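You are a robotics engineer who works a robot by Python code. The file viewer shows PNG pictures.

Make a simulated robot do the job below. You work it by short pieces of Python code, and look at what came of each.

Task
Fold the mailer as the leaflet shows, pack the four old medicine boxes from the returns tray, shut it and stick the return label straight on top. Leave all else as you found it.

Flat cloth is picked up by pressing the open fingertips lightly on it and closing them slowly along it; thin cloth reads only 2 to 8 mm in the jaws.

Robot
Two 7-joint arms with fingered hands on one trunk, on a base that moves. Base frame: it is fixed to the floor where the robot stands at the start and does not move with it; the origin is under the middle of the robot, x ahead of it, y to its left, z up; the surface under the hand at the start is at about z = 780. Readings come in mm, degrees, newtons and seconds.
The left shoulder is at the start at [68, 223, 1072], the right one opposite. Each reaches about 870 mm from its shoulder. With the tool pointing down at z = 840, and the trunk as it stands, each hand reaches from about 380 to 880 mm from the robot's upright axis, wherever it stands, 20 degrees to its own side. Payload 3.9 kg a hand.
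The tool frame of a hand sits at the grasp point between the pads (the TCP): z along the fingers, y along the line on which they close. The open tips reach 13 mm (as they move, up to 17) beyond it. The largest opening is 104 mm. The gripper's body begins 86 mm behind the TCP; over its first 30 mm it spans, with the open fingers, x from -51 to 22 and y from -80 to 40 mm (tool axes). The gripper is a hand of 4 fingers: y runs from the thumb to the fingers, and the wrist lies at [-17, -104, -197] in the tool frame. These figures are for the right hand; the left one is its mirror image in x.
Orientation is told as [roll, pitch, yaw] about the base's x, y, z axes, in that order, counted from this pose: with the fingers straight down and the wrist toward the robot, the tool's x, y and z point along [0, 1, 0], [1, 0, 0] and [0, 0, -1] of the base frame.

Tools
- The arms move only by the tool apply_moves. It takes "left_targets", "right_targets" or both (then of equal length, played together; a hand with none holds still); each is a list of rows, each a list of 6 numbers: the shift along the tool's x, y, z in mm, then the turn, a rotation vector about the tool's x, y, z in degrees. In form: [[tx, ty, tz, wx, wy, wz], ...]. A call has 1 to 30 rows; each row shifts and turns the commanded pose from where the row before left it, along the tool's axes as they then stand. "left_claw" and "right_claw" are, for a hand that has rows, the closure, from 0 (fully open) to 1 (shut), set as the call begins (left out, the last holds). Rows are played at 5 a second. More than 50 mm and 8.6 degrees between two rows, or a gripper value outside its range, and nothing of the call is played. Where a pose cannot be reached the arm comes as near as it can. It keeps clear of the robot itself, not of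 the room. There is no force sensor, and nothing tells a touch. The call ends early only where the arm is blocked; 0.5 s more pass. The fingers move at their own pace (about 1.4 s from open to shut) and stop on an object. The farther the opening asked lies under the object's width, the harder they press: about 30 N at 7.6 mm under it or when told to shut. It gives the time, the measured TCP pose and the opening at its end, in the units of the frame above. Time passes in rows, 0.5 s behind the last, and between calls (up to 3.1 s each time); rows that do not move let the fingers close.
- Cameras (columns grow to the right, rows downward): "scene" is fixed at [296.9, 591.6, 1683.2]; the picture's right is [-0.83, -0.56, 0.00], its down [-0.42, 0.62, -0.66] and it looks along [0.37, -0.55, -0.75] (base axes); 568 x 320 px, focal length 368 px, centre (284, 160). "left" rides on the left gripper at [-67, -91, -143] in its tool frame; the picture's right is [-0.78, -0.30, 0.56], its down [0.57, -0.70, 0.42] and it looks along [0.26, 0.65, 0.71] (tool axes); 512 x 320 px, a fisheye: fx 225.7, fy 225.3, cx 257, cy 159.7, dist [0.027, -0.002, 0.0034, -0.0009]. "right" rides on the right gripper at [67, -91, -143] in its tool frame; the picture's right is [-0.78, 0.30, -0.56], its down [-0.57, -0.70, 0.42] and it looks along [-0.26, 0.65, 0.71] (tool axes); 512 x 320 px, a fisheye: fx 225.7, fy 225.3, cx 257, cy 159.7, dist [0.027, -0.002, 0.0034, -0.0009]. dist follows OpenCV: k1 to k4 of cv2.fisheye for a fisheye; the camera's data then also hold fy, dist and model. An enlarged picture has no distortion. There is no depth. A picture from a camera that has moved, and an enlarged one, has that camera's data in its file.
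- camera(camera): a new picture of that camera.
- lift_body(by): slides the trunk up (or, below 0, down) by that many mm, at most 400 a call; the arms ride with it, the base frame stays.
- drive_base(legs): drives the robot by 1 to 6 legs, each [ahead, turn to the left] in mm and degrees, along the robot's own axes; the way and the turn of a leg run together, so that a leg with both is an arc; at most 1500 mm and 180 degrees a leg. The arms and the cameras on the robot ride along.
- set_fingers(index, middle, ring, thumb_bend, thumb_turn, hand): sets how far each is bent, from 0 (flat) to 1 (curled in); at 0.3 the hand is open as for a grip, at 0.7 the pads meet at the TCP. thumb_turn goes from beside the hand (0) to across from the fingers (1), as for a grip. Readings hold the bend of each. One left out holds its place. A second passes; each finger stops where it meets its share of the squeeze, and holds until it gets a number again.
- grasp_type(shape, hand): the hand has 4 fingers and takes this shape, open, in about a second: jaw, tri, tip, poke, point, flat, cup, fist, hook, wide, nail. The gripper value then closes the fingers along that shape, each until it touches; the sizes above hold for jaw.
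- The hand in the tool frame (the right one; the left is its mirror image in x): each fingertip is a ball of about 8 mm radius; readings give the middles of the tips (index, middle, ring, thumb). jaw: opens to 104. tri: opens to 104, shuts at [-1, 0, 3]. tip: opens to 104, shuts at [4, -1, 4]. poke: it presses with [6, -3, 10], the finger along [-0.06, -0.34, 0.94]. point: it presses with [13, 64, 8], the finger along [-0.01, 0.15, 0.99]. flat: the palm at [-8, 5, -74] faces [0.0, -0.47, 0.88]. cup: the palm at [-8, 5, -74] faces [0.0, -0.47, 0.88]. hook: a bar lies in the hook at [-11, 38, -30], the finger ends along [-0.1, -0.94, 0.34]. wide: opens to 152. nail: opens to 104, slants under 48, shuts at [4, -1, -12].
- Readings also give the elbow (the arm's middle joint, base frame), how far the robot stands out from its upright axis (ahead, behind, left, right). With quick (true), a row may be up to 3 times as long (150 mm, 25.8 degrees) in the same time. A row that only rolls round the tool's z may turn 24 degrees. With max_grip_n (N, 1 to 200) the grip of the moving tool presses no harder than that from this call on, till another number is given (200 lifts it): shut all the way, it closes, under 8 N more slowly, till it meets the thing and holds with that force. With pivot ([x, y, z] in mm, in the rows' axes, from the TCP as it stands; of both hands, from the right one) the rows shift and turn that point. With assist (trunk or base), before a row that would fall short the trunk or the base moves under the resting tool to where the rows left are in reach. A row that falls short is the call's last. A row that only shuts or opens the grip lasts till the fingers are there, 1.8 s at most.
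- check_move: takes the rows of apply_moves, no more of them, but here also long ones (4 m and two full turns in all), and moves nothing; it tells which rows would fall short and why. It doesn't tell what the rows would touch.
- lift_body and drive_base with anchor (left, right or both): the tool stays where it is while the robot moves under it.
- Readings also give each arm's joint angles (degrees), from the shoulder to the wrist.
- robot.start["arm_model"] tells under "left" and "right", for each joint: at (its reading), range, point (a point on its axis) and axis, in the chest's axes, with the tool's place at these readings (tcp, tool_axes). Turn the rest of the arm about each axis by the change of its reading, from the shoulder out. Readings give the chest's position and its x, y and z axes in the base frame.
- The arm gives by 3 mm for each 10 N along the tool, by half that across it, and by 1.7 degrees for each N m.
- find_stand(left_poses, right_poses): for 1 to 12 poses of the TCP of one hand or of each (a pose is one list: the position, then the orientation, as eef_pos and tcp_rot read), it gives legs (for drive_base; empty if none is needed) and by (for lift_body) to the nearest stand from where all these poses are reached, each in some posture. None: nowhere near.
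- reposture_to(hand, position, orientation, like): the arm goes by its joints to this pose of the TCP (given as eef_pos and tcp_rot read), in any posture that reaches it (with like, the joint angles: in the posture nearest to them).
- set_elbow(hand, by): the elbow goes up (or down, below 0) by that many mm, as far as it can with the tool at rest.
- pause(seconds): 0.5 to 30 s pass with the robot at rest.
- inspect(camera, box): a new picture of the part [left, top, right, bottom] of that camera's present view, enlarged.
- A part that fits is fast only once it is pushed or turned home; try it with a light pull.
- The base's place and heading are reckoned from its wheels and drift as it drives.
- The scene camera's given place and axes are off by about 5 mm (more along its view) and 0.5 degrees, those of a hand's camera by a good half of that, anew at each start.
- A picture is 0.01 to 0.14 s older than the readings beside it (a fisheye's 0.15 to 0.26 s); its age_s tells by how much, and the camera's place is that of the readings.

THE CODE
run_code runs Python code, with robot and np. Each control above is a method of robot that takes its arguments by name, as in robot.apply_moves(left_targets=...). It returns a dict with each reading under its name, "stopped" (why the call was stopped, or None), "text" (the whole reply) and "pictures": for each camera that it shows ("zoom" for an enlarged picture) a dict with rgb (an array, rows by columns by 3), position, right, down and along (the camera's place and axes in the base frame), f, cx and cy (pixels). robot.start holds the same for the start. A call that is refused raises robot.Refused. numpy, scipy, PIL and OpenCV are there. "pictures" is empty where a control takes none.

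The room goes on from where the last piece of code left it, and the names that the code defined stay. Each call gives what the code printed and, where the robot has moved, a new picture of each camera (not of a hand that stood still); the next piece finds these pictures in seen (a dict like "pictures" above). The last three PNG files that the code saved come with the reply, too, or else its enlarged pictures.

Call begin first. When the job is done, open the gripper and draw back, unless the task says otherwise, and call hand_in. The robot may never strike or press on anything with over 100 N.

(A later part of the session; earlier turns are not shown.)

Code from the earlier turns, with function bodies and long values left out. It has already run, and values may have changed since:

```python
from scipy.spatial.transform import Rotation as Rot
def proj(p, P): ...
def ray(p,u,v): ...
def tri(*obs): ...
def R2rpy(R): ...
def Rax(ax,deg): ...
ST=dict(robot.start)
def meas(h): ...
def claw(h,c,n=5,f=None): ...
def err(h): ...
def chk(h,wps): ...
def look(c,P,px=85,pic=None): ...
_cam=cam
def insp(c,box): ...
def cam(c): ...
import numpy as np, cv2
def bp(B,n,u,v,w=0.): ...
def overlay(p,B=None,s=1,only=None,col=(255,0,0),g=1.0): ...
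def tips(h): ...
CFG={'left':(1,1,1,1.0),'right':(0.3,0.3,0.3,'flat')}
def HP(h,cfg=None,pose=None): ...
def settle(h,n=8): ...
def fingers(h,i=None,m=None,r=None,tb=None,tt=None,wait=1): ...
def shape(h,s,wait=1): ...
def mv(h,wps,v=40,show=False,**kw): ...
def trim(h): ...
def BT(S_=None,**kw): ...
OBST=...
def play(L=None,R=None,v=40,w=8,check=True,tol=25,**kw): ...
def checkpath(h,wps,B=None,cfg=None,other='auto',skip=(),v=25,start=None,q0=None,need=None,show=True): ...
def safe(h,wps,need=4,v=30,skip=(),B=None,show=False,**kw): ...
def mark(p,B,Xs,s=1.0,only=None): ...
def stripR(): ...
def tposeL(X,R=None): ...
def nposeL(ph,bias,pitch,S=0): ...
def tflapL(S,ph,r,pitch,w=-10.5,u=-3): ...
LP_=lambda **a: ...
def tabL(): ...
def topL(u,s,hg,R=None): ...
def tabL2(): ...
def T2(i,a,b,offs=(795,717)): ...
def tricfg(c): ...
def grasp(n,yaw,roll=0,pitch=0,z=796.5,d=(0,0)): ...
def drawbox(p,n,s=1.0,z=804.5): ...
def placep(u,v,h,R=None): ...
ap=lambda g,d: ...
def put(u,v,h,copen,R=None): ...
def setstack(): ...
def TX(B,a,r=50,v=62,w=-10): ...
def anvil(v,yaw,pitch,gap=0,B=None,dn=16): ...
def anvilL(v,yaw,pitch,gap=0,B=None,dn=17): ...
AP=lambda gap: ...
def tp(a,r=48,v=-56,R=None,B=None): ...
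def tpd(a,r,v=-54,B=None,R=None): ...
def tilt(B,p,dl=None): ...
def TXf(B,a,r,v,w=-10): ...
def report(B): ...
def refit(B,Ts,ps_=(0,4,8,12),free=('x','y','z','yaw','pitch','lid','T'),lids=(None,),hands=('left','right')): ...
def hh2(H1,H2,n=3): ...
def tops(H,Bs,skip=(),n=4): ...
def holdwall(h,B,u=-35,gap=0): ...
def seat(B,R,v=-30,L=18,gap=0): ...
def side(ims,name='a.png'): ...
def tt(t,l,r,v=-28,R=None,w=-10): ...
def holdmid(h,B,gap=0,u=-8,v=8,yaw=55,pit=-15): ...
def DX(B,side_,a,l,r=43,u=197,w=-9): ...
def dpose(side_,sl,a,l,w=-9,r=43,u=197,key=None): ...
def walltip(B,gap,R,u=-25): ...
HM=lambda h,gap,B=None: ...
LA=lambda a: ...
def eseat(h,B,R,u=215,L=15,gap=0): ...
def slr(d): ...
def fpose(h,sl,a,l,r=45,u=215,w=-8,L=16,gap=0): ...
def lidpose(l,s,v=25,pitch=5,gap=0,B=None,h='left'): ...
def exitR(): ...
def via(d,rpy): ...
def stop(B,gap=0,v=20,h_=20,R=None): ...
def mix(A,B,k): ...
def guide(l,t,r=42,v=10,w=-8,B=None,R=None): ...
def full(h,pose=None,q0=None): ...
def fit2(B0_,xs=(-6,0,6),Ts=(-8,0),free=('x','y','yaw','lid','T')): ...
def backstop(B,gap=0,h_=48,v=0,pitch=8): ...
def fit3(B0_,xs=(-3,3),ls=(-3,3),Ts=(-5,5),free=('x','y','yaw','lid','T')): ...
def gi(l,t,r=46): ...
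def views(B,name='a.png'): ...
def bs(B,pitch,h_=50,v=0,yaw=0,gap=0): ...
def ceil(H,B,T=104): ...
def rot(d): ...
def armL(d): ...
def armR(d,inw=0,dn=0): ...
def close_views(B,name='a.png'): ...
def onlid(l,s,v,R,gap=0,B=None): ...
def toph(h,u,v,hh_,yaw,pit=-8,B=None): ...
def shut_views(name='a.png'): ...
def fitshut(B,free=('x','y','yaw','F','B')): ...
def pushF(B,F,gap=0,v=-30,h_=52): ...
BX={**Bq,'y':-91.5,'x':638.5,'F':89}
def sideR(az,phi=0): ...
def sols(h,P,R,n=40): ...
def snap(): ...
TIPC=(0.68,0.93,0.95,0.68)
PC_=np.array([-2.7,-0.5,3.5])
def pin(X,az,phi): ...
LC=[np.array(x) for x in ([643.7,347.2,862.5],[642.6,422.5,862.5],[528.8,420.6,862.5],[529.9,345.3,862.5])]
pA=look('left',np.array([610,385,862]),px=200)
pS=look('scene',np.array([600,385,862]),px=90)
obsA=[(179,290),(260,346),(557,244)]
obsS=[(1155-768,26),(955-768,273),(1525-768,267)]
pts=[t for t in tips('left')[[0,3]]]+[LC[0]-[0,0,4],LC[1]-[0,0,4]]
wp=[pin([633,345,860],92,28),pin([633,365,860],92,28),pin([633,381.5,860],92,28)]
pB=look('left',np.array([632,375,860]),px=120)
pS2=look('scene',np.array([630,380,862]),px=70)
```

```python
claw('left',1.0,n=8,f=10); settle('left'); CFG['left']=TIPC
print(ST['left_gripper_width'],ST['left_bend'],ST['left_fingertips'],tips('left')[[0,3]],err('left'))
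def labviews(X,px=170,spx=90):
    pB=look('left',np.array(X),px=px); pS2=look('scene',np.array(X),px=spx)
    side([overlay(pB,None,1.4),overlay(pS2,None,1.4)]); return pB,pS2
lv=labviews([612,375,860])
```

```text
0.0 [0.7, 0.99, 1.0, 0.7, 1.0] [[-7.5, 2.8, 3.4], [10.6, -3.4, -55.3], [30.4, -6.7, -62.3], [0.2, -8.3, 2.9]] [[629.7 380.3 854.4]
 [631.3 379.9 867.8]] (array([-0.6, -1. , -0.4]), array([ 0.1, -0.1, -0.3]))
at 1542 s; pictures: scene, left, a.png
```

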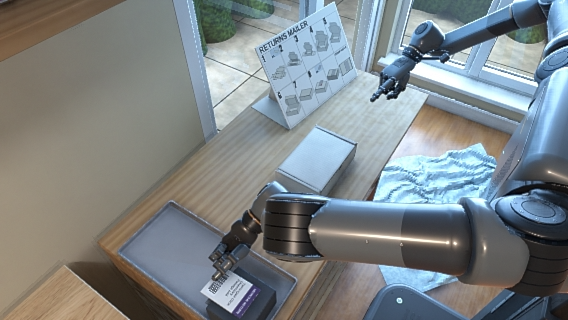

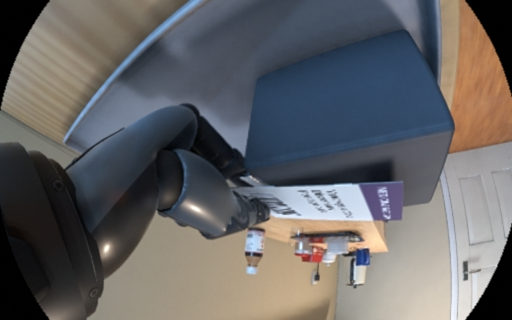

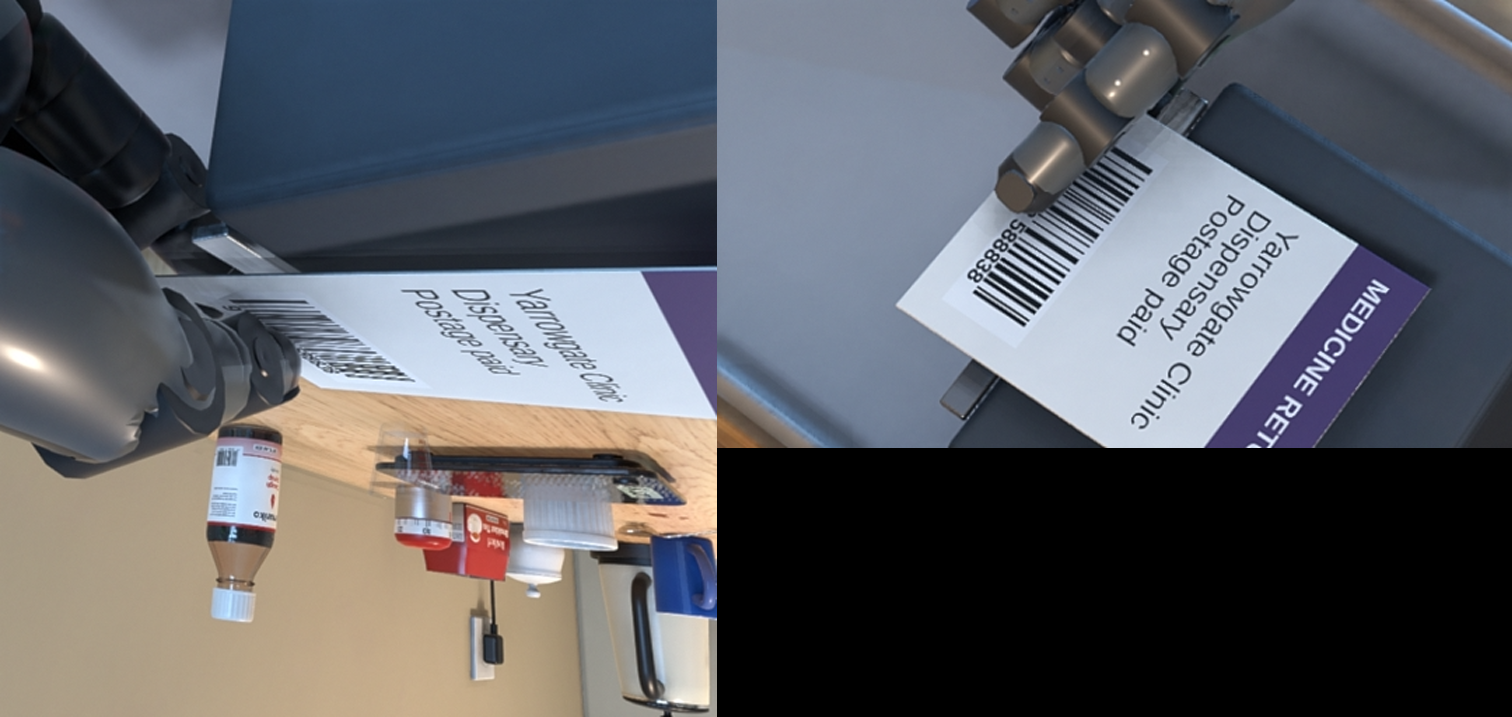

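```python
mv('left',[pin([635,381,866],92,28),pin([637,380,880],92,28),pin([638,378,915],92,28)],v=10)
print(ST['left_fingertips'],err('left'))
lv=labviews([590,380,920],px=230,spx=100)
```

```text
[[-7.5, 2.8, 3.4], [10.6, -3.4, -55.3], [30.4, -6.7, -62.3], [0.2, -8.3, 2.9]] (array([-1.3,  0.9,  0.2]), array([ 0.1, -0.2, -0.4]))
at 1543 s; pictures: scene, left, a.png
```

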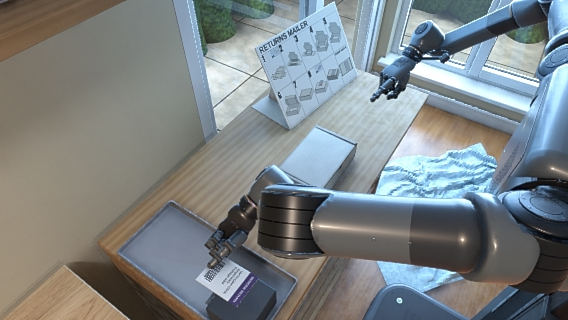

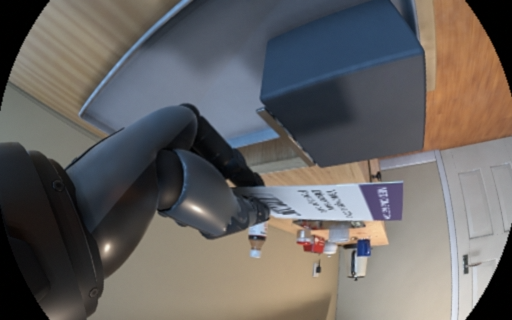

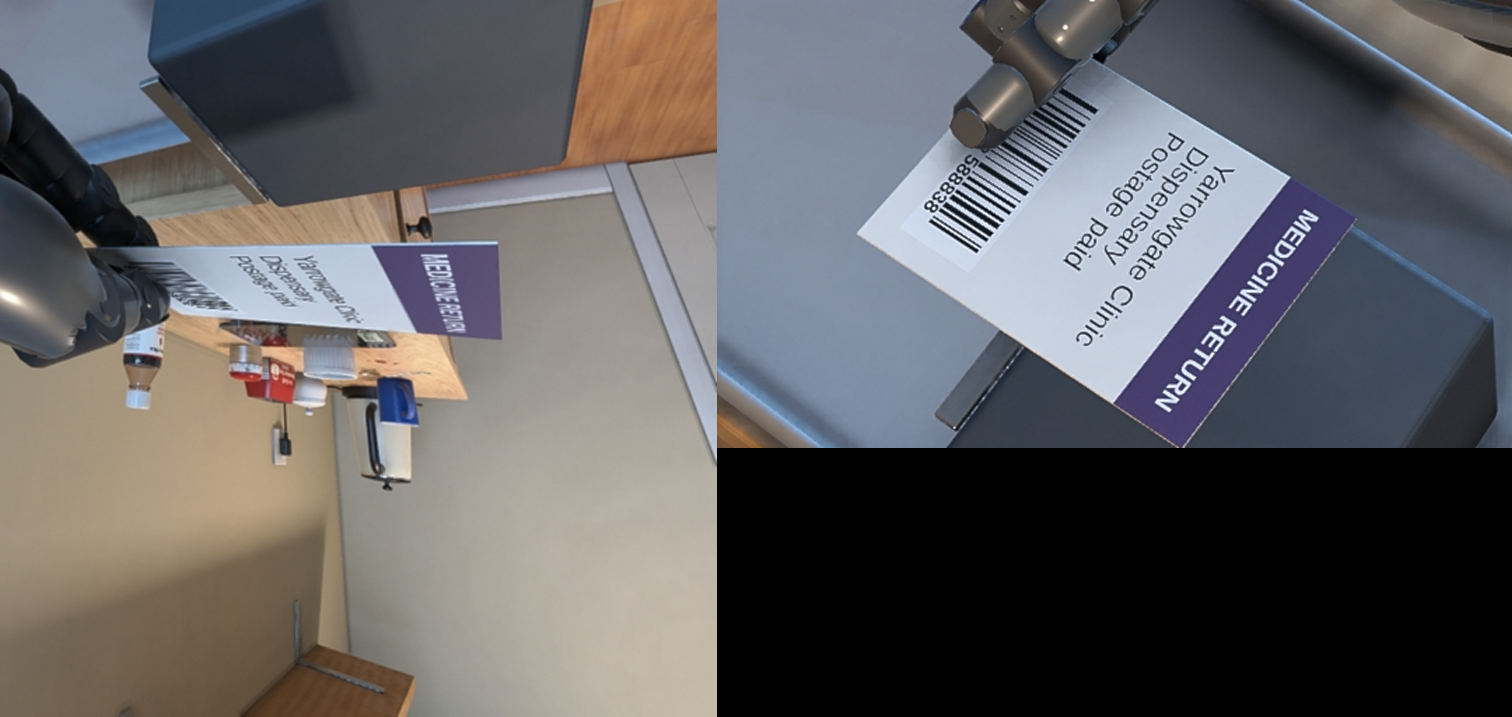

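```python
from scipy.optimize import least_squares
pB,pS2=lv
# label frame: a from the pinched end to the free (purple) end, b from the near side to the far side
LW=75.5; LL=114.
obs=[(pB,(497,241),(LL,0)),(pB,(501,339),(LL,LW)),(pB,(181,314),(0,LW)),(pB,(371,245),('p',0)),(pB,(416,333),('p',LW)),
     (pS2,(1356-717,219),(LL,0)),(pS2,(1181-717,447),(LL,LW)),(pS2,(858-717,234),(0,LW)),(pS2,(1291-717,179),('p',0)),(pS2,(1113-717,403),('p',LW))]
def labR(x): return Rot.from_rotvec(x[3:6]).as_matrix()@np.array([[-1,0,0],[0,1,0],[0,0,-1.]]).T
def res(x):
    out=[]
    for p_,uv,(a_,b_) in obs:
        a_=x[6] if a_=='p' else a_; X=x[:3]+labR(x)@[a_,b_,0]
        if p_ is pS2: X=X+np.array([x[7],x[8],0])
        o,d=ray(p_,*(np.array(uv)/1.4)); out+=list(np.cross(X-o,d))
    return np.array(out+[0.2*x[7],0.2*x[8]])
s_=least_squares(res,[648,343,915,0,0.1,0,92,0,0]); x=s_.x; print(x.round(2),np.abs(s_.fun).max())
Pm,Rm=meas('left'); LO=Rm.T@(x[:3]-Pm); LR_=Rm.T@labR(x); print('origin in tool',LO,'axes in tool\n',LR_.round(3)); print('world axes\n',labR(x).round(3))
pc=np.mean(np.array(ST['left_fingertips'])[[0,3]],0); print('pinch in label',LR_.T@(pc-LO))
```

```text
[645.6 343.3 911.3   0.1   0.1   0.   91.3   2.6   0.7] 0.5150340130881033
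origin in tool [  2.5   6.6 -32.4] axes in tool
 [[-0.8  0.  -0.6]
 [-0.6 -0.   0.8]
 [ 0.   1.   0.1]]
world axes
 [[-1.  -0.  -0.1]
 [-0.   1.   0.1]
 [ 0.1  0.1 -1. ]]
pinch in label [10.8 35.6 -2.2]
at 1543 s; pictures: none, as the robot has not moved
```

```python
np.set_printoptions(precision=3,suppress=True); print(LR_); np.set_printoptions(precision=1,suppress=True)
BX={**BX,'x':638.5,'y':-91.5,'yaw':0,'lid':92,'B':89.5}; setstack()
def lidh(u): return 66+(u+45)*(70.5-66)/(77+45)     # top of the shut lid above the base card
def labpose(t,gap=0,uf=60,v=-12,B=None,skew=0):
    B=B or BX; Rz=Rax('z',B['yaw']+skew); a_=Rz@[np.cos(np.radians(t)),0,-np.sin(np.radians(t))]; b_=Rz@[0,-1,0]; Rl=np.c_[a_,b_,np.cross(a_,b_)]
    E=bp(BT(B),'base',uf,v,lidh(uf)+gap); O=E-Rl@[LL,LW/2,0]; R=Rl@LR_.T; return O-R@LO,R
def labcorners(pose=None):
    P,R=pose or meas('left'); return [P+R@(LO+LR_@[a_,b_,0]) for a_,b_ in ((0,0),(LL,0),(LL,LW),(0,LW))]
for t in (24,28,32):
    W=labpose(t); print(t,W[0].round(),R2rpy(W[1]).round(),tops(HP('left',pose=W),[BT()],n=3))
WP=labpose(29,gap=40)
for mg,q in sols('left',*WP,25)[:5]: print('   ',round(mg),np.round(q))
for ph,zz in ((28,980),(50,980),(64,980),(80,980)):
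    wp=[pin([640,360,zz-20],92,28),pin([660,300,zz],45,(28+ph)/2),pin([670,200,zz],0,ph),pin([650,50,zz],-45,(ph+64)/2),(WP[0]+[0,0,20],WP[1])]
    print(ph,np.round(checkpath('left',wp)),chk('left',wp)[:150].replace('\n',' '))
```

```text
[[-0.83   0.045 -0.556]
 [-0.558 -0.042  0.829]
 [ 0.014  0.998  0.06 ]]
24 [601. -98. 898.] [ 86.  32. 177.] [(21.5, ('index', 'lid')), (27.1, ('index', 'T')), (27.1, ('palm', 'lid'))]
28 [604. -98. 905.] [ 86.  28. 177.] [(29.1, ('index', 'lid')), (32.7, ('cam', 'SL')), (33.2, ('cam', 'RL'))]
32 [608. -98. 911.] [ 86.  24. 177.] [(31.7, ('cam', 'SL')), (32.5, ('cam', 'RL')), (34.2, ('cam', 'B'))]
    33 [ 55.  23. -71.  48. -38.  82. -43.]
    12 [  94.   13. -135.   47. -143.  -82.  121.]
    11 [ 50.  22. -47.  66. 122. -84. 161.]
left path: ik 0.0 margin 11 j2 75 hh 168 | index/label 45@0 index/bar 48@0 index/disp 52@0 middle/label 52@0 middle/bar 63@0 of 27
28 [ 56.  25. -71.  52. -37.  81. -40.] every row is in reach left fingertips at the last pose, as now bent (base frame): [[603.0, -102.0, 958.0], [601.0, -44.0, 980.0], [595.0, -38.0, 999.0
left path: ik 0.0 margin 11 j2 70 hh 168 | index/label 45@0 index/bar 48@0 index/disp 52@0 middle/label 52@0 middle/bar 63@0 of 27
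50 [ 56.  25. -70.  52. -38.  82. -40.] every row is in reach left fingertips at the last pose, as now bent (base frame): [[603.0, -102.0, 958.0], [601.0, -44.0, 980.0], [595.0, -38.0, 999.0
left path: ik 0.0 margin 11 j2 66 hh 168 | index/label 45@0 index/bar 48@0 index/disp 52@0 middle/label 52@0 middle/bar 63@0 of 28
64 [ 56.  25. -70.  52. -38.  82. -40.] every row is in reach left fingertips at the last pose, as now bent (base frame): [[603.0, -102.0, 958.0], [601.0, -44.0, 980.0], [595.0, -38.0, 999.0
left path: ik 0.0 margin 11 j2 65 hh 168 | index/label 45@0 index/bar 48@0 cam/disp 50@15 index/disp 52@0 middle/label 52@0 of 28
80 [ 56.  25. -70.  52. -39.  82. -40.] every row is in reach left fingertips at the last pose, as now bent (base frame): [[603.0, -102.0, 958.0], [601.0, -44.0, 980.0], [595.0, -38.0, 999.0
at 1543 s; pictures: scene
```

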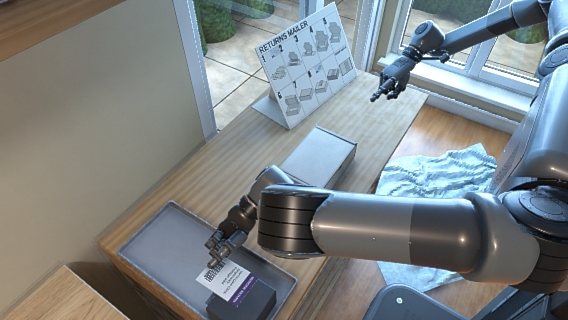

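```python
for t in (12,15,18,21): print(t,tops(HP('left',pose=labpose(t)),[BT()],n=3))
WP=labpose(20,gap=45); ph=50; zz=980
wp=[pin([640,360,zz-20],92,28),pin([660,300,zz],45,(28+ph)/2),pin([670,200,zz],0,ph),pin([650,50,zz],-45,(ph+56)/2),(WP[0]+[0,0,20],WP[1]),WP]
checkpath('left',wp); print(chk('left',wp)[:30])
mv('left',wp[:3],v=35); print(ST['left_joint angles'],err('left'),ST['left_fingertips'])
lv=labviews(np.mean(labcorners(),0),px=230,spx=110)
side([mark(lv[0],None,labcorners(),1.4),mark(lv[1],None,labcorners(),1.4)])
```

```text
12 [(-2.2, ('index', 'lid')), (4.3, ('palm', 'lid')), (6.4, ('index', 'T'))]
15 [(3.8, ('index', 'lid')), (10.1, ('palm', 'lid')), (10.7, ('index', 'T'))]
18 [(9.7, ('index', 'lid')), (15.8, ('index', 'T')), (15.9, ('palm', 'lid'))]
21 [(15.6, ('index', 'lid')), (21.3, ('index', 'T')), (21.6, ('palm', 'lid'))]
left path: ik 0.0 margin 11 j2 70 hh 169 | index/label 45@0 index/bar 48@0 index/disp 52@0 middle/label 52@0 index/lid 59@28 of 28
every row is in reach
left fin
[73.0, 79.5, -115.9, 113.1, -60.7, -30.4, 25.4] (array([-2. ,  0.7,  1. ]), array([ 0.1,  0.2, -0.2])) [[-6.9, 0.8, 2.8], [10.4, -2.3, -57.4], [30.0, -3.6, -64.2], [1.1, -7.9, 2.0]]
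at 1547 s; pictures: scene, left, a.png
```

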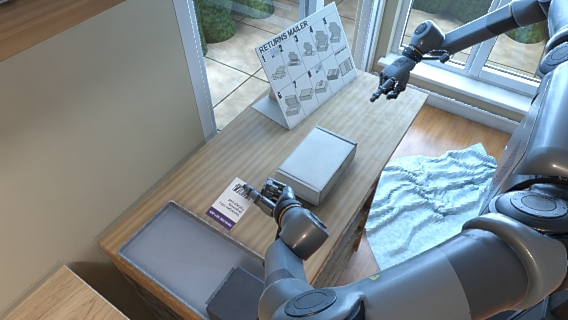

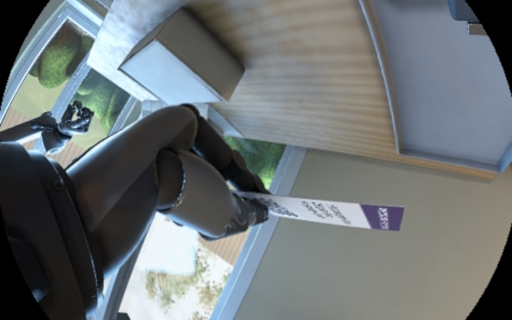

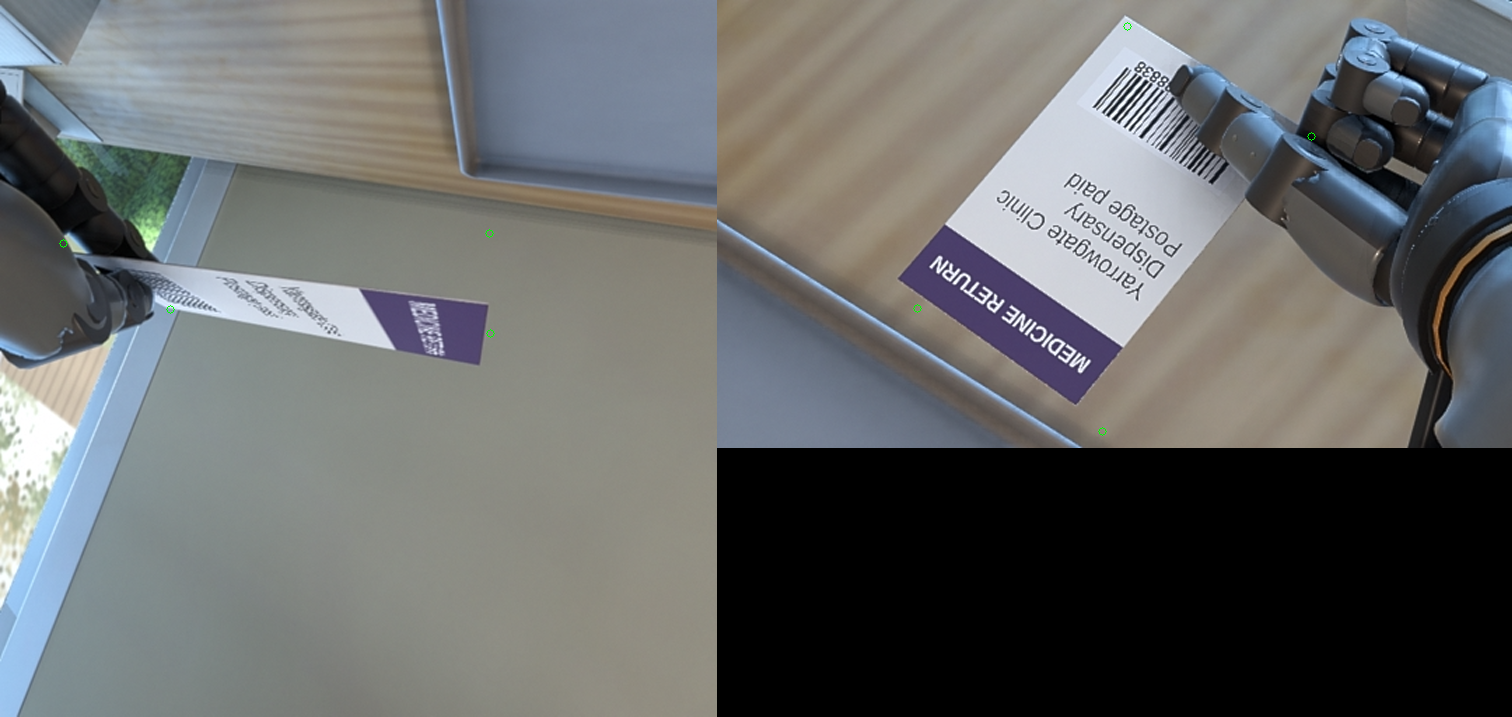

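```python
import inspect as _insp
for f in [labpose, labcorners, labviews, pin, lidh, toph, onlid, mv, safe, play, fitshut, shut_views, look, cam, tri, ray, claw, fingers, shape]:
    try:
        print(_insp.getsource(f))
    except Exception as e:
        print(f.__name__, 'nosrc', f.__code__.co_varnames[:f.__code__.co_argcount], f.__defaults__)
print(LO, LR_, BX)
```

```text
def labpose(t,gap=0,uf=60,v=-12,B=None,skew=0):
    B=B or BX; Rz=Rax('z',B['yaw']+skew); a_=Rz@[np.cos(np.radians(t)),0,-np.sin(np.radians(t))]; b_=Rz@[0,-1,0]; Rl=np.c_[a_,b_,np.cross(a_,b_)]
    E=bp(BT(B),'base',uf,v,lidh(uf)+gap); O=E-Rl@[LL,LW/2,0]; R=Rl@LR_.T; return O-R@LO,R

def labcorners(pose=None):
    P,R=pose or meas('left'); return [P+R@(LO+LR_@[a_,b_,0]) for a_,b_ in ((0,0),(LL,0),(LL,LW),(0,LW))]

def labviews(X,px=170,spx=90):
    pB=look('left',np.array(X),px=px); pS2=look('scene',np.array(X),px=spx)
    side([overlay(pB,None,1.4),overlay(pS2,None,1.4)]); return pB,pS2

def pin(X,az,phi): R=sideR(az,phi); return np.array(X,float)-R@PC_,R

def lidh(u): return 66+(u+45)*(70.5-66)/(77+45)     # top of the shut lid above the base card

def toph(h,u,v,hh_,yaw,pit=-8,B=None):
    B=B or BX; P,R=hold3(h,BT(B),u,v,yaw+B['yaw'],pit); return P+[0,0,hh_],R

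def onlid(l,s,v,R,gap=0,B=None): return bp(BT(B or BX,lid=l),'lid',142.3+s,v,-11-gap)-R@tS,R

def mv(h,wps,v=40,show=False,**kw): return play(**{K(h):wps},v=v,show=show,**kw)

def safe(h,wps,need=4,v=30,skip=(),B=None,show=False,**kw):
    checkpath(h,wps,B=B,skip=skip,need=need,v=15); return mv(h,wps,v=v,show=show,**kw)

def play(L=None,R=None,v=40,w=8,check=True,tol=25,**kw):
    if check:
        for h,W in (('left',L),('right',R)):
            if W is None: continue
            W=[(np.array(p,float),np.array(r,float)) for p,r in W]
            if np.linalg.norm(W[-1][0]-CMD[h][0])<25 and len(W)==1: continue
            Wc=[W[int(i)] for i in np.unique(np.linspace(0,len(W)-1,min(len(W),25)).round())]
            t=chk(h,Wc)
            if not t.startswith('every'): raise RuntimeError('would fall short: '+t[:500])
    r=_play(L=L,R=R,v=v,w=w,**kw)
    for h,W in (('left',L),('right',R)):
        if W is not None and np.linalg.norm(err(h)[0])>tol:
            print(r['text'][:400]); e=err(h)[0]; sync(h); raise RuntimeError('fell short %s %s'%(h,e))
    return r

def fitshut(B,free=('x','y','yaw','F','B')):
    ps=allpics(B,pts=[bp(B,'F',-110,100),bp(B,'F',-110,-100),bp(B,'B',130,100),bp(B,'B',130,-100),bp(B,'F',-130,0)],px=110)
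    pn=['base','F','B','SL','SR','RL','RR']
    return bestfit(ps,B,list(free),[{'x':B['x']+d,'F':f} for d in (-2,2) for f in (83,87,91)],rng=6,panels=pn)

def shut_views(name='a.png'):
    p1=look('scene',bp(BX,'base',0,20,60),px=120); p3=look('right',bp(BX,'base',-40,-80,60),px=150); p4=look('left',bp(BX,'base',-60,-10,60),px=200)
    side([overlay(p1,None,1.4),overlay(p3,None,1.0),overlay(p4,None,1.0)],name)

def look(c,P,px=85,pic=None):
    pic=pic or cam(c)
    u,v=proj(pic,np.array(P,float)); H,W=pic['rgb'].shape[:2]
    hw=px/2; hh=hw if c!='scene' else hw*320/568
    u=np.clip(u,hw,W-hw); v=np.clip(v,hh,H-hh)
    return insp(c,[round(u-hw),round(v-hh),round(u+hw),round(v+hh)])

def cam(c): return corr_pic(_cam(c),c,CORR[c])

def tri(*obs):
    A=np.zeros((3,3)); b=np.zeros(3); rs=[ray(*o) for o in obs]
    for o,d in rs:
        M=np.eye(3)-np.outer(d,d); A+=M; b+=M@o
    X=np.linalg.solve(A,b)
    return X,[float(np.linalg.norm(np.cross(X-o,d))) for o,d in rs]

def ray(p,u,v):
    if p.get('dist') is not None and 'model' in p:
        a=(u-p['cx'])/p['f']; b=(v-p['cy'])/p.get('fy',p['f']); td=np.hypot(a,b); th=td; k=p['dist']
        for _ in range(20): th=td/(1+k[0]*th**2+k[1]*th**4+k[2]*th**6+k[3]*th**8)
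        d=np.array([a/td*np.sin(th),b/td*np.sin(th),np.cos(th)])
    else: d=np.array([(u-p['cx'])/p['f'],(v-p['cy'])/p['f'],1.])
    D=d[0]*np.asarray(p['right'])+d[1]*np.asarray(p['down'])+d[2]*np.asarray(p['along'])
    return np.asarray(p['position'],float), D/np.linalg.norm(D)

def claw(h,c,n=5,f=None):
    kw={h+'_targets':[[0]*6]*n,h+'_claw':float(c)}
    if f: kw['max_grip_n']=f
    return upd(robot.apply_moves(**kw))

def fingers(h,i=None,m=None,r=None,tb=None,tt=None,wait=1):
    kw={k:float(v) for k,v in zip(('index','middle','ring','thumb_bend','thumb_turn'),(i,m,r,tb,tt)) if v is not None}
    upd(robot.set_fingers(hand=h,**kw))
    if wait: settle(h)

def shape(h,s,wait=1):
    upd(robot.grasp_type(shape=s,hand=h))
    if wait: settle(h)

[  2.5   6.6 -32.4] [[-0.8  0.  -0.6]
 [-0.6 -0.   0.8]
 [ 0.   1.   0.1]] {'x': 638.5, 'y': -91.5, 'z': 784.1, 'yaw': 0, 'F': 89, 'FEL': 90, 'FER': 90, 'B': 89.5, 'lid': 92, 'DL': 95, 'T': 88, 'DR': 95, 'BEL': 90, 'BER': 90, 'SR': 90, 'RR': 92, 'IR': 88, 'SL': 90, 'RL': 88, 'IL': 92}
at 1547 s; pictures: none, as the robot has not moved
```

```python
print(meas('left')[0], R2rpy(meas('left')[1]), LL, LW, PC_)
for p,R in wp[3:]: print(p.round(), np.round(R2rpy(R)))
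r=mv('left',wp[3:4],v=40)
print(r['text'][:1500])
X=np.mean(labcorners(),0); print(X)
pB,pS2=labviews(X)
```

```text
[664.5 198.6 982.7] [ 89.8  40.1 -90.3] 114.0 75.5 [-2.7 -0.5  3.5]
[646.  51. 982.] [  90.   37. -135.]
[598. -98. 956.] [ 86.  36. 177.]
[598. -98. 936.] [ 86.  36. 177.]
time: 1549.1
left_eef_pos: [643.7, 52.0, 982.7]
left_tcp_rot: [90.0, 36.9, -135.3]
left_gripper_width: 0.0
left_shape: tip
left_bend: [0.71, 0.99, 1.0, 0.71, 1.0]
left_fingertips: [[-7.4, 3.4, 3.9], [11.2, -3.8, -55.0], [30.2, -4.6, -61.5], [-0.3, -5.2, 1.6]]
left_joint angles: [95.6, 58.8, -125.2, 96.9, -133.3, -35.1, 99.4]
left_elbow: [411.6, 390.5, 1330.3]
right_eef_pos: [540.4, -366.7, 919.3]
right_tcp_rot: [10.3, -12.2, 62.1]
right_gripper_width: 50.8
right_shape: fingers
right_bend: [0.0, 1.0, 1.0, 0.99, 0.87]
right_fingertips: [[16.9, 96.4, -23.7], [-11.3, -6.7, -56.4], [-30.2, -9.9, -61.0], [17.9, 30.4, -25.7]]
right_joint angles: [41.2, 95.7, -85.2, 87.8, -9.8, 54.7, 71.1]
right_elbow: [231.5, -493.7, 1277.0]
left joints allow a turn about the tool's z of: [70.0, -110.0]
trunk travel left (down, up): [-704.0, 236.0]
robot x, y, heading: [85.3, 11.5, 0.1]
stands out: [575.0, 244.0, 461.0, 599.0]
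chest position: [88.9, 10.5, 1250.7]
chest axes: [[1.0, 0.0023, -0.0001], [-0.0023, 1.0, 0.0], [0.0001, 0.0, 1.0]]
[681.6  80.9 964.3]
Traceback (most recent call last):
  File "code338", line 7, in <module>
    pB,pS2=labviews(X)
           ~~~~~~~~^^^
  File "code332", line 5, in labviews
    pB=look('left',np.array(X),px=px); pS2=look('scene',np.array(X),px=spx)
  File "code9", line 7, in look
    return insp(c,[round(u-hw),round(v-hh),round(u+hw),round(v+hh)])
  File "code13", line 4, in insp
    def insp(c,box): return corr_pic(_insp(c,box),c,CORR[c])
                                     ~~~~~^^^^^^^
TypeError: 'module' object is not callable
at 1549 s; pictures: scene, left
```

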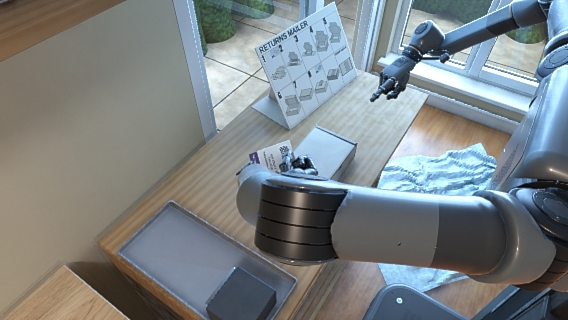

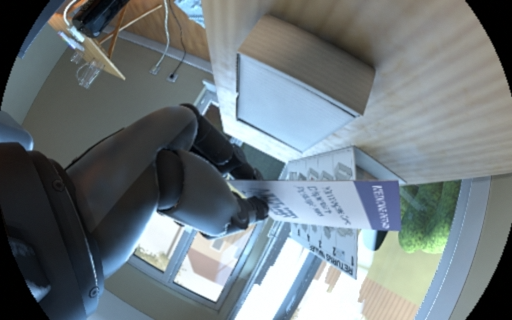

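```python
INS=_insp
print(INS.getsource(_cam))
def _insp(c,box): return robot.inspect(camera=c,box=[int(b) for b in box])['pictures']['zoom']
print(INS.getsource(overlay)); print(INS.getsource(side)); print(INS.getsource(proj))
pB,pS2=labviews(X,px=240)
```

```text
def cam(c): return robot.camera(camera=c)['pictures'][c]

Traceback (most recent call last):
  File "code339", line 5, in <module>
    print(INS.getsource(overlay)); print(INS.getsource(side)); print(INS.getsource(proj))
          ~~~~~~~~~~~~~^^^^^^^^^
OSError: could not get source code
at 1549 s; pictures: none, as the robot has not moved
```

```python
pB,pS2=labviews(X,px=240)
print(pB['rgb'].shape,pS2['rgb'].shape)
print([np.round(proj(pB,c)) for c in labcorners()])
print([np.round(proj(pS2,c)) for c in labcorners()])
```

```text
(512, 512, 3) (320, 568, 3)
[array([ 53., 187.]), array([339., 182.]), array([340., 248.]), array([125., 232.])]
[array([436., 185.]), array([172., 281.]), array([146., 138.]), array([397.,  44.])]
at 1549 s; pictures: a.png
```

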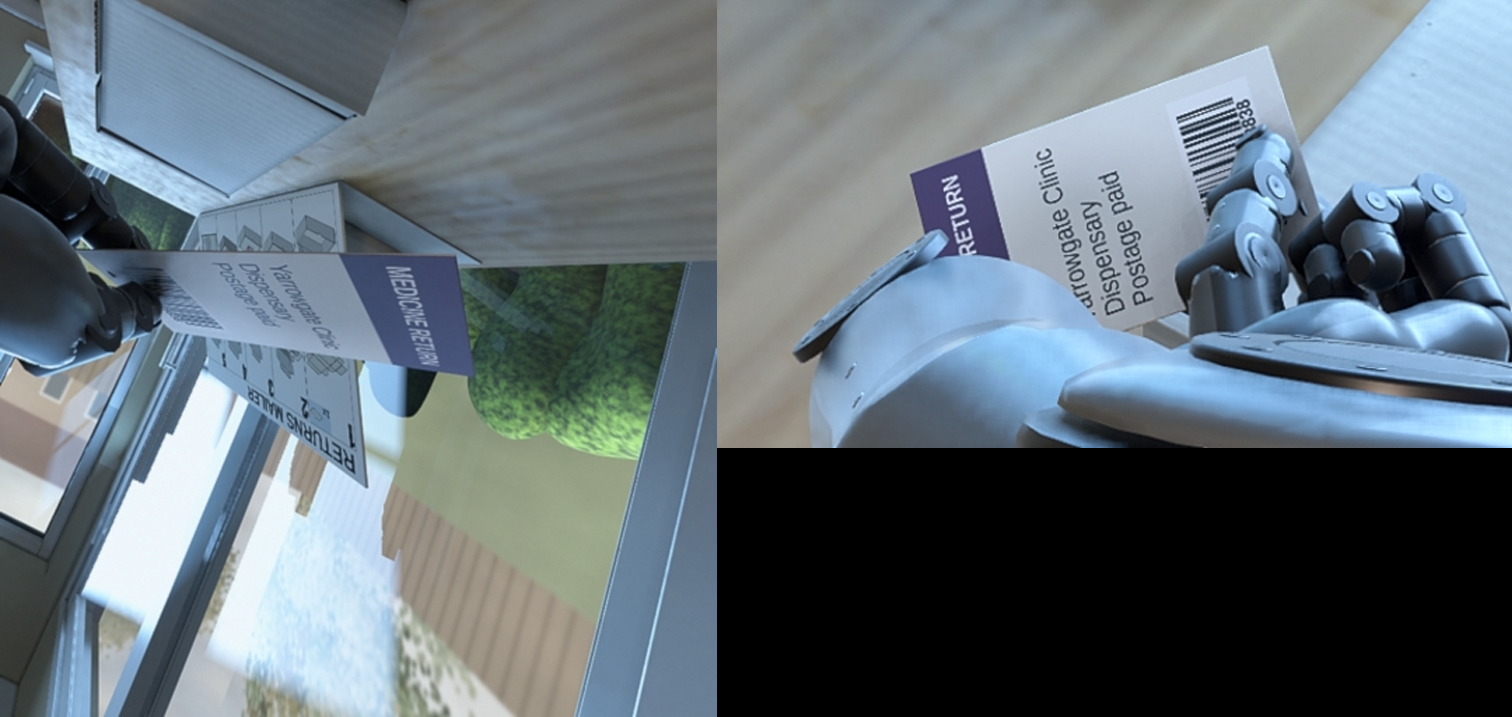

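```python
from scipy.optimize import least_squares
from scipy.spatial.transform import Rotation as Rot_
def labfit(obs,pose=None,wpin=0.3):
    P,R=pose or meas('left')
    def mk(x): return LO+x[:3], Rot_.from_rotvec(x[3:]).as_matrix()@LR_
    def res(x):
        O,Rl=mk(x); out=[]
        for pic,ab,uv in obs:
            Xw=P+R@(O+Rl@[ab[0],ab[1],0]); o,d=ray(pic,*uv); e=np.cross(Xw-o,d)
            w=1.0 if np.linalg.norm(Xw-o)<400 else 0.3
            out+=list(e*w)
        return np.array(out)
    s=least_squares(res,np.zeros(6)); O,Rl=mk(s.x)
    print('res',np.round(np.linalg.norm(s.fun.reshape(-1,3),axis=1),1),'drot',np.degrees(s.x[3:]).round(1))
    tp=np.array(ST['left_fingertips'])
    for n,t in (('index',tp[0]),('thumb',tp[3])): print(n,(Rl.T@(t-O)).round(1))
    Rw=R@Rl; print('world a',Rw[:,0].round(3),'b',Rw[:,1].round(3))
    return O,Rl
k=1.4
obs=[(pB,(0,0),(82/k,250/k)),(pB,(LL,0),(456/k,256/k)),(pB,(LL,LW),(473/k,375/k)),(pB,(91.3,0),(340/k,254/k)),(pB,(91.3,LW),(389/k,364/k)),
     (pS2,(LL,LW),(193/k,172/k)),(pS2,(0,LW),(551/k,46/k)),(pS2,(91.3,LW),(266/k,148/k))]
O2,Rl2=labfit(obs)
print(O2,Rl2)
```

```text
res [0.3 0.4 0.4 0.4 0.9 0.6 0.5 0.4] drot [7.  2.7 3.3]
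index [13.1 31.   2.5]
thumb [12.7 30.8 -8.9]
world a [ 0.7  0.7 -0.3] b [ 0.7 -0.7  0.2]
[  1.5  14.3 -26.8] [[-0.8  0.1 -0.6]
 [-0.6 -0.2  0.8]
 [-0.   1.   0.2]]
at 1549 s; pictures: none, as the robot has not moved
```

```python
np.set_printoptions(precision=3,suppress=True)
LO,LR_=O2,Rl2
print(LO,LR_)
print('old plan', wp[4][0], R2rpy(wp[4][1]))
W1=labpose(20,gap=55)
print('new',W1[0],R2rpy(W1[1]))
print(chk('left',[W1]))
print([c.round() for c in labcorners(wp[4])])
print([c.round() for c in labcorners(W1)])
```

```text
[  1.491  14.292 -26.778] [[-0.797  0.097 -0.597]
 [-0.604 -0.158  0.781]
 [-0.019  0.983  0.185]]
old plan [597.938 -98.228 956.06 ] [ 85.671  36.038 177.035]
new [601.952 -94.182 947.979] [ 78.652  31.818 169.253]
every row is in reach
left fingertips at the last pose, as now bent (base frame): [[599.0, -96.0, 939.0], [600.0, -41.0, 967.0], [592.0, -36.0, 985.0], [604.0, -97.0, 950.0]]
[array([586., -71., 950.]), array([695., -68., 918.]), array([ 700., -142.,  926.]), array([ 591., -146.,  959.])]
[array([591., -66., 946.]), array([698., -66., 907.]), array([ 698., -141.,  907.]), array([ 591., -141.,  946.])]
at 1549 s; pictures: scene
```

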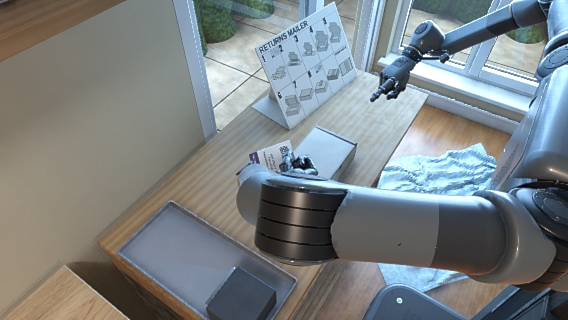

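```python
W0=(W1[0]+[0,0,15],W1[1])
checkpath('left',[W0,W1,labpose(20,gap=0)])
r=safe('left',[W0,W1],need=4,v=35)
print(ST['left_fingertips'],ST['left_joint angles'])
X=np.mean(labcorners(),0)
pB=look('left',X,px=240); pS2=look('scene',X,px=110); pR=look('right',X,px=170)
side([overlay(pB,None,1.2),overlay(pS2,None,1.2),overlay(pR,None,1.2)])
```

```text
left path: ik 0.0 margin 8 j2 51 hh 173 | index/lid 22@10 index/T 29@10 index/F 30@10 index/RL 31@10 palm/lid 31@10 of 10
left path: ik 0.0 margin 8 j2 53 hh 173 | index/lid 77@11 index/F 79@11 index/RL 80@11 index/T 81@11 index/IL 81@11 of 11
[[-7.4, 3.4, 3.9], [11.2, -3.8, -55.0], [30.2, -4.6, -61.5], [-0.3, -5.2, 1.6]] [97.3, 16.6, -128.4, 54.7, -157.4, -75.9, 124.5]
at 1551 s; pictures: scene, left, a.png
```

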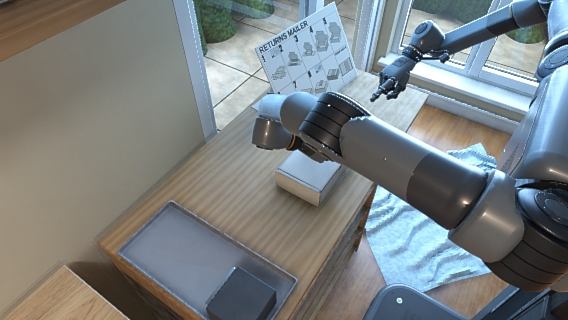

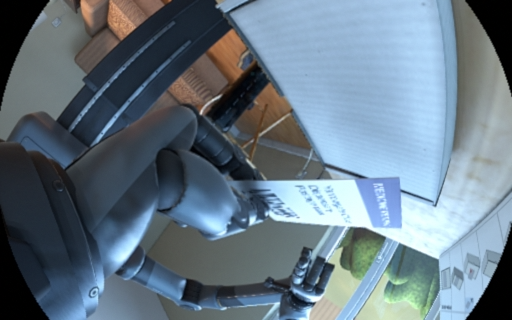

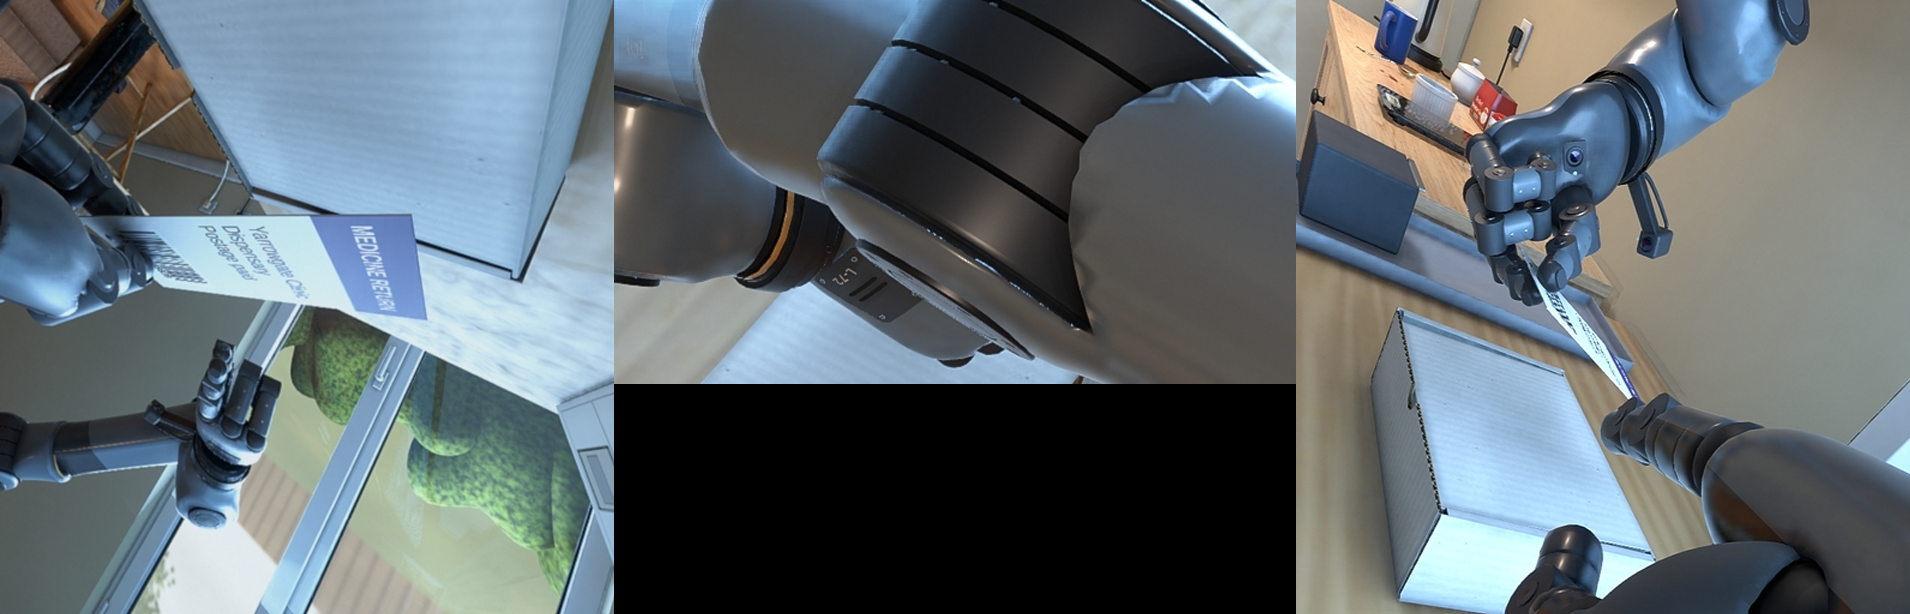

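```python
pL1=insp('left',[225,140,415,270])
pL2=cam('left')
pR1=look('right',X+[0,0,-30],px=130)
side([overlay(pL1,None,1.8),overlay(pR1,None,1.8)],'a.png')
print(pL1['rgb'].shape,pR1['rgb'].shape)
pL3=insp('left',[200,0,480,230])
overlay(pL3,None,2.0).save('b.png') if hasattr(overlay(pL3,None,2.0),'save') else side([overlay(pL3,None,2.0)],'b.png')
print(pL3['rgb'].shape)
```

```text
(512, 512, 3) (512, 512, 3)
(512, 512, 3)
at 1551 s; pictures: a.png, b.png
```

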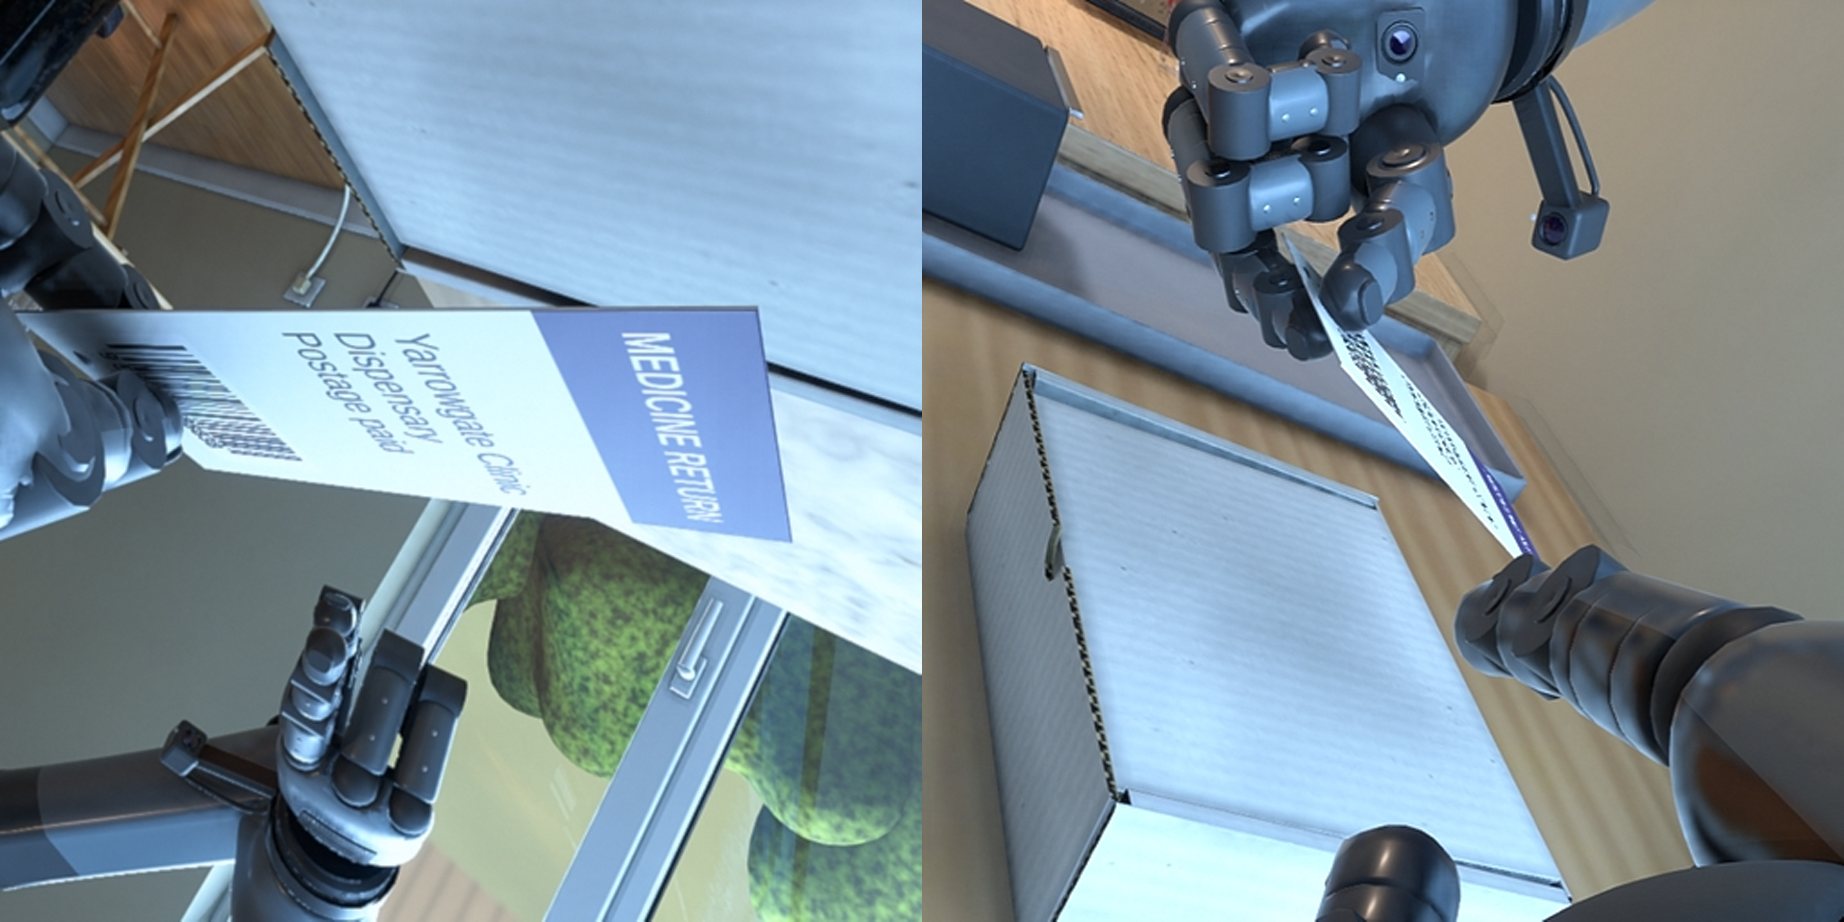

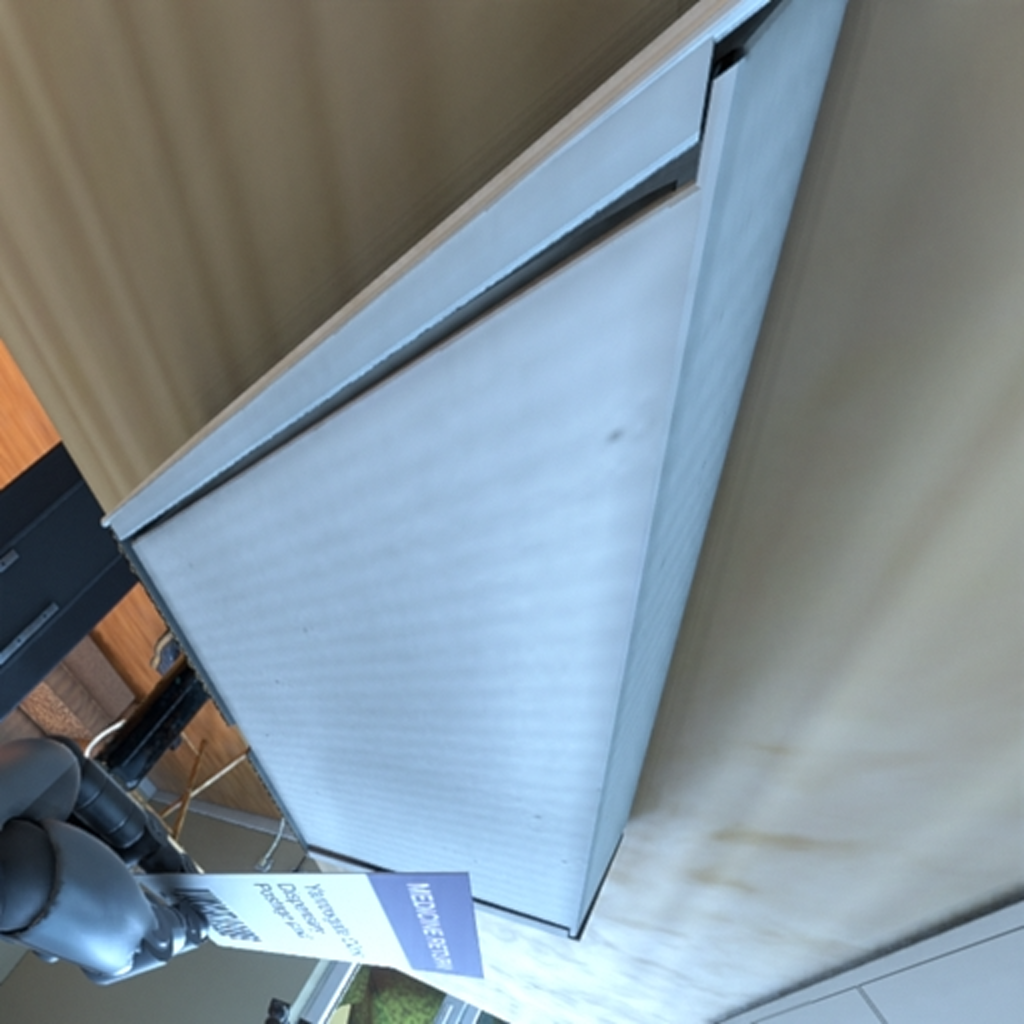

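```python
k=1.8
obs=[(pL1,(LL,0),(758/k,309/k)),(pL1,(LL,LW),(792/k,541/k)),(pL1,(0,LW),(206/k,468/k)),(pL1,(91.3,0),(531/k,311/k)),(pL1,(91.3,LW),(633/k,522/k)),(pL1,(0,0),(8/k,313/k)),
     (pR1,(0,LW),(420/k,366/k)),(pR1,(0,0),(363/k,232/k))]
O3,Rl3=labfit(obs)
def onplane(pic,u,v,z):
    o,d=ray(pic,u,v); return o+d*(z-o[2])/d[2]
ZS=782.3
for n,(u,v),h in (('FL',(132,542),65),('BL',(698,190),70.5),('BR',(572,930),70.5),('FR',(308,846),65)):
    print(n,onplane(pL3,u/2,v/2,ZS+h).round(1))
print('tri FL',tri((pL3,66,271),(pR1,(1034-922)/k,388/k)))
print('tri FR',tri((pL3,154,423),(pR1,(1127-922)/k,790/k)))
print('tri BL',tri((pL3,349,95),(pR1,(1378-922)/k,508/k)))
print('tri BR',tri((pL3,286,465),(pR1,(1563-922)/k,884/k)))
```

```text
res [0.1 0.7 0.5 0.1 0.6 0.6 1.5 0.7] drot [-0.9 -1.4 -1.3]
index [ 9.6 33.1  4.7]
thumb [ 9.  32.6 -6.7]
world a [ 0.932  0.01  -0.363] b [-0.001 -1.    -0.03 ]
FL [568.5  18.6 847.3]
BL [708.3  19.  852.8]
BR [ 710.7 -186.4  852.8]
FR [ 568.4 -191.5  847.3]
tri FL (array([566.159,  18.748, 846.545]), [0.8498310311928673, 0.8498310311927165])
tri FR (array([ 568.581, -192.819,  846.747]), [0.8948677312927792, 0.8948677312926212])
tri BL (array([708.429,  18.514, 851.159]), [0.453926566648137, 0.453926566648086])
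tri BR (array([ 710.816, -193.837,  849.685]), [0.7184762081905991, 0.7184762081907501])
at 1551 s; pictures: none, as the robot has not moved
```

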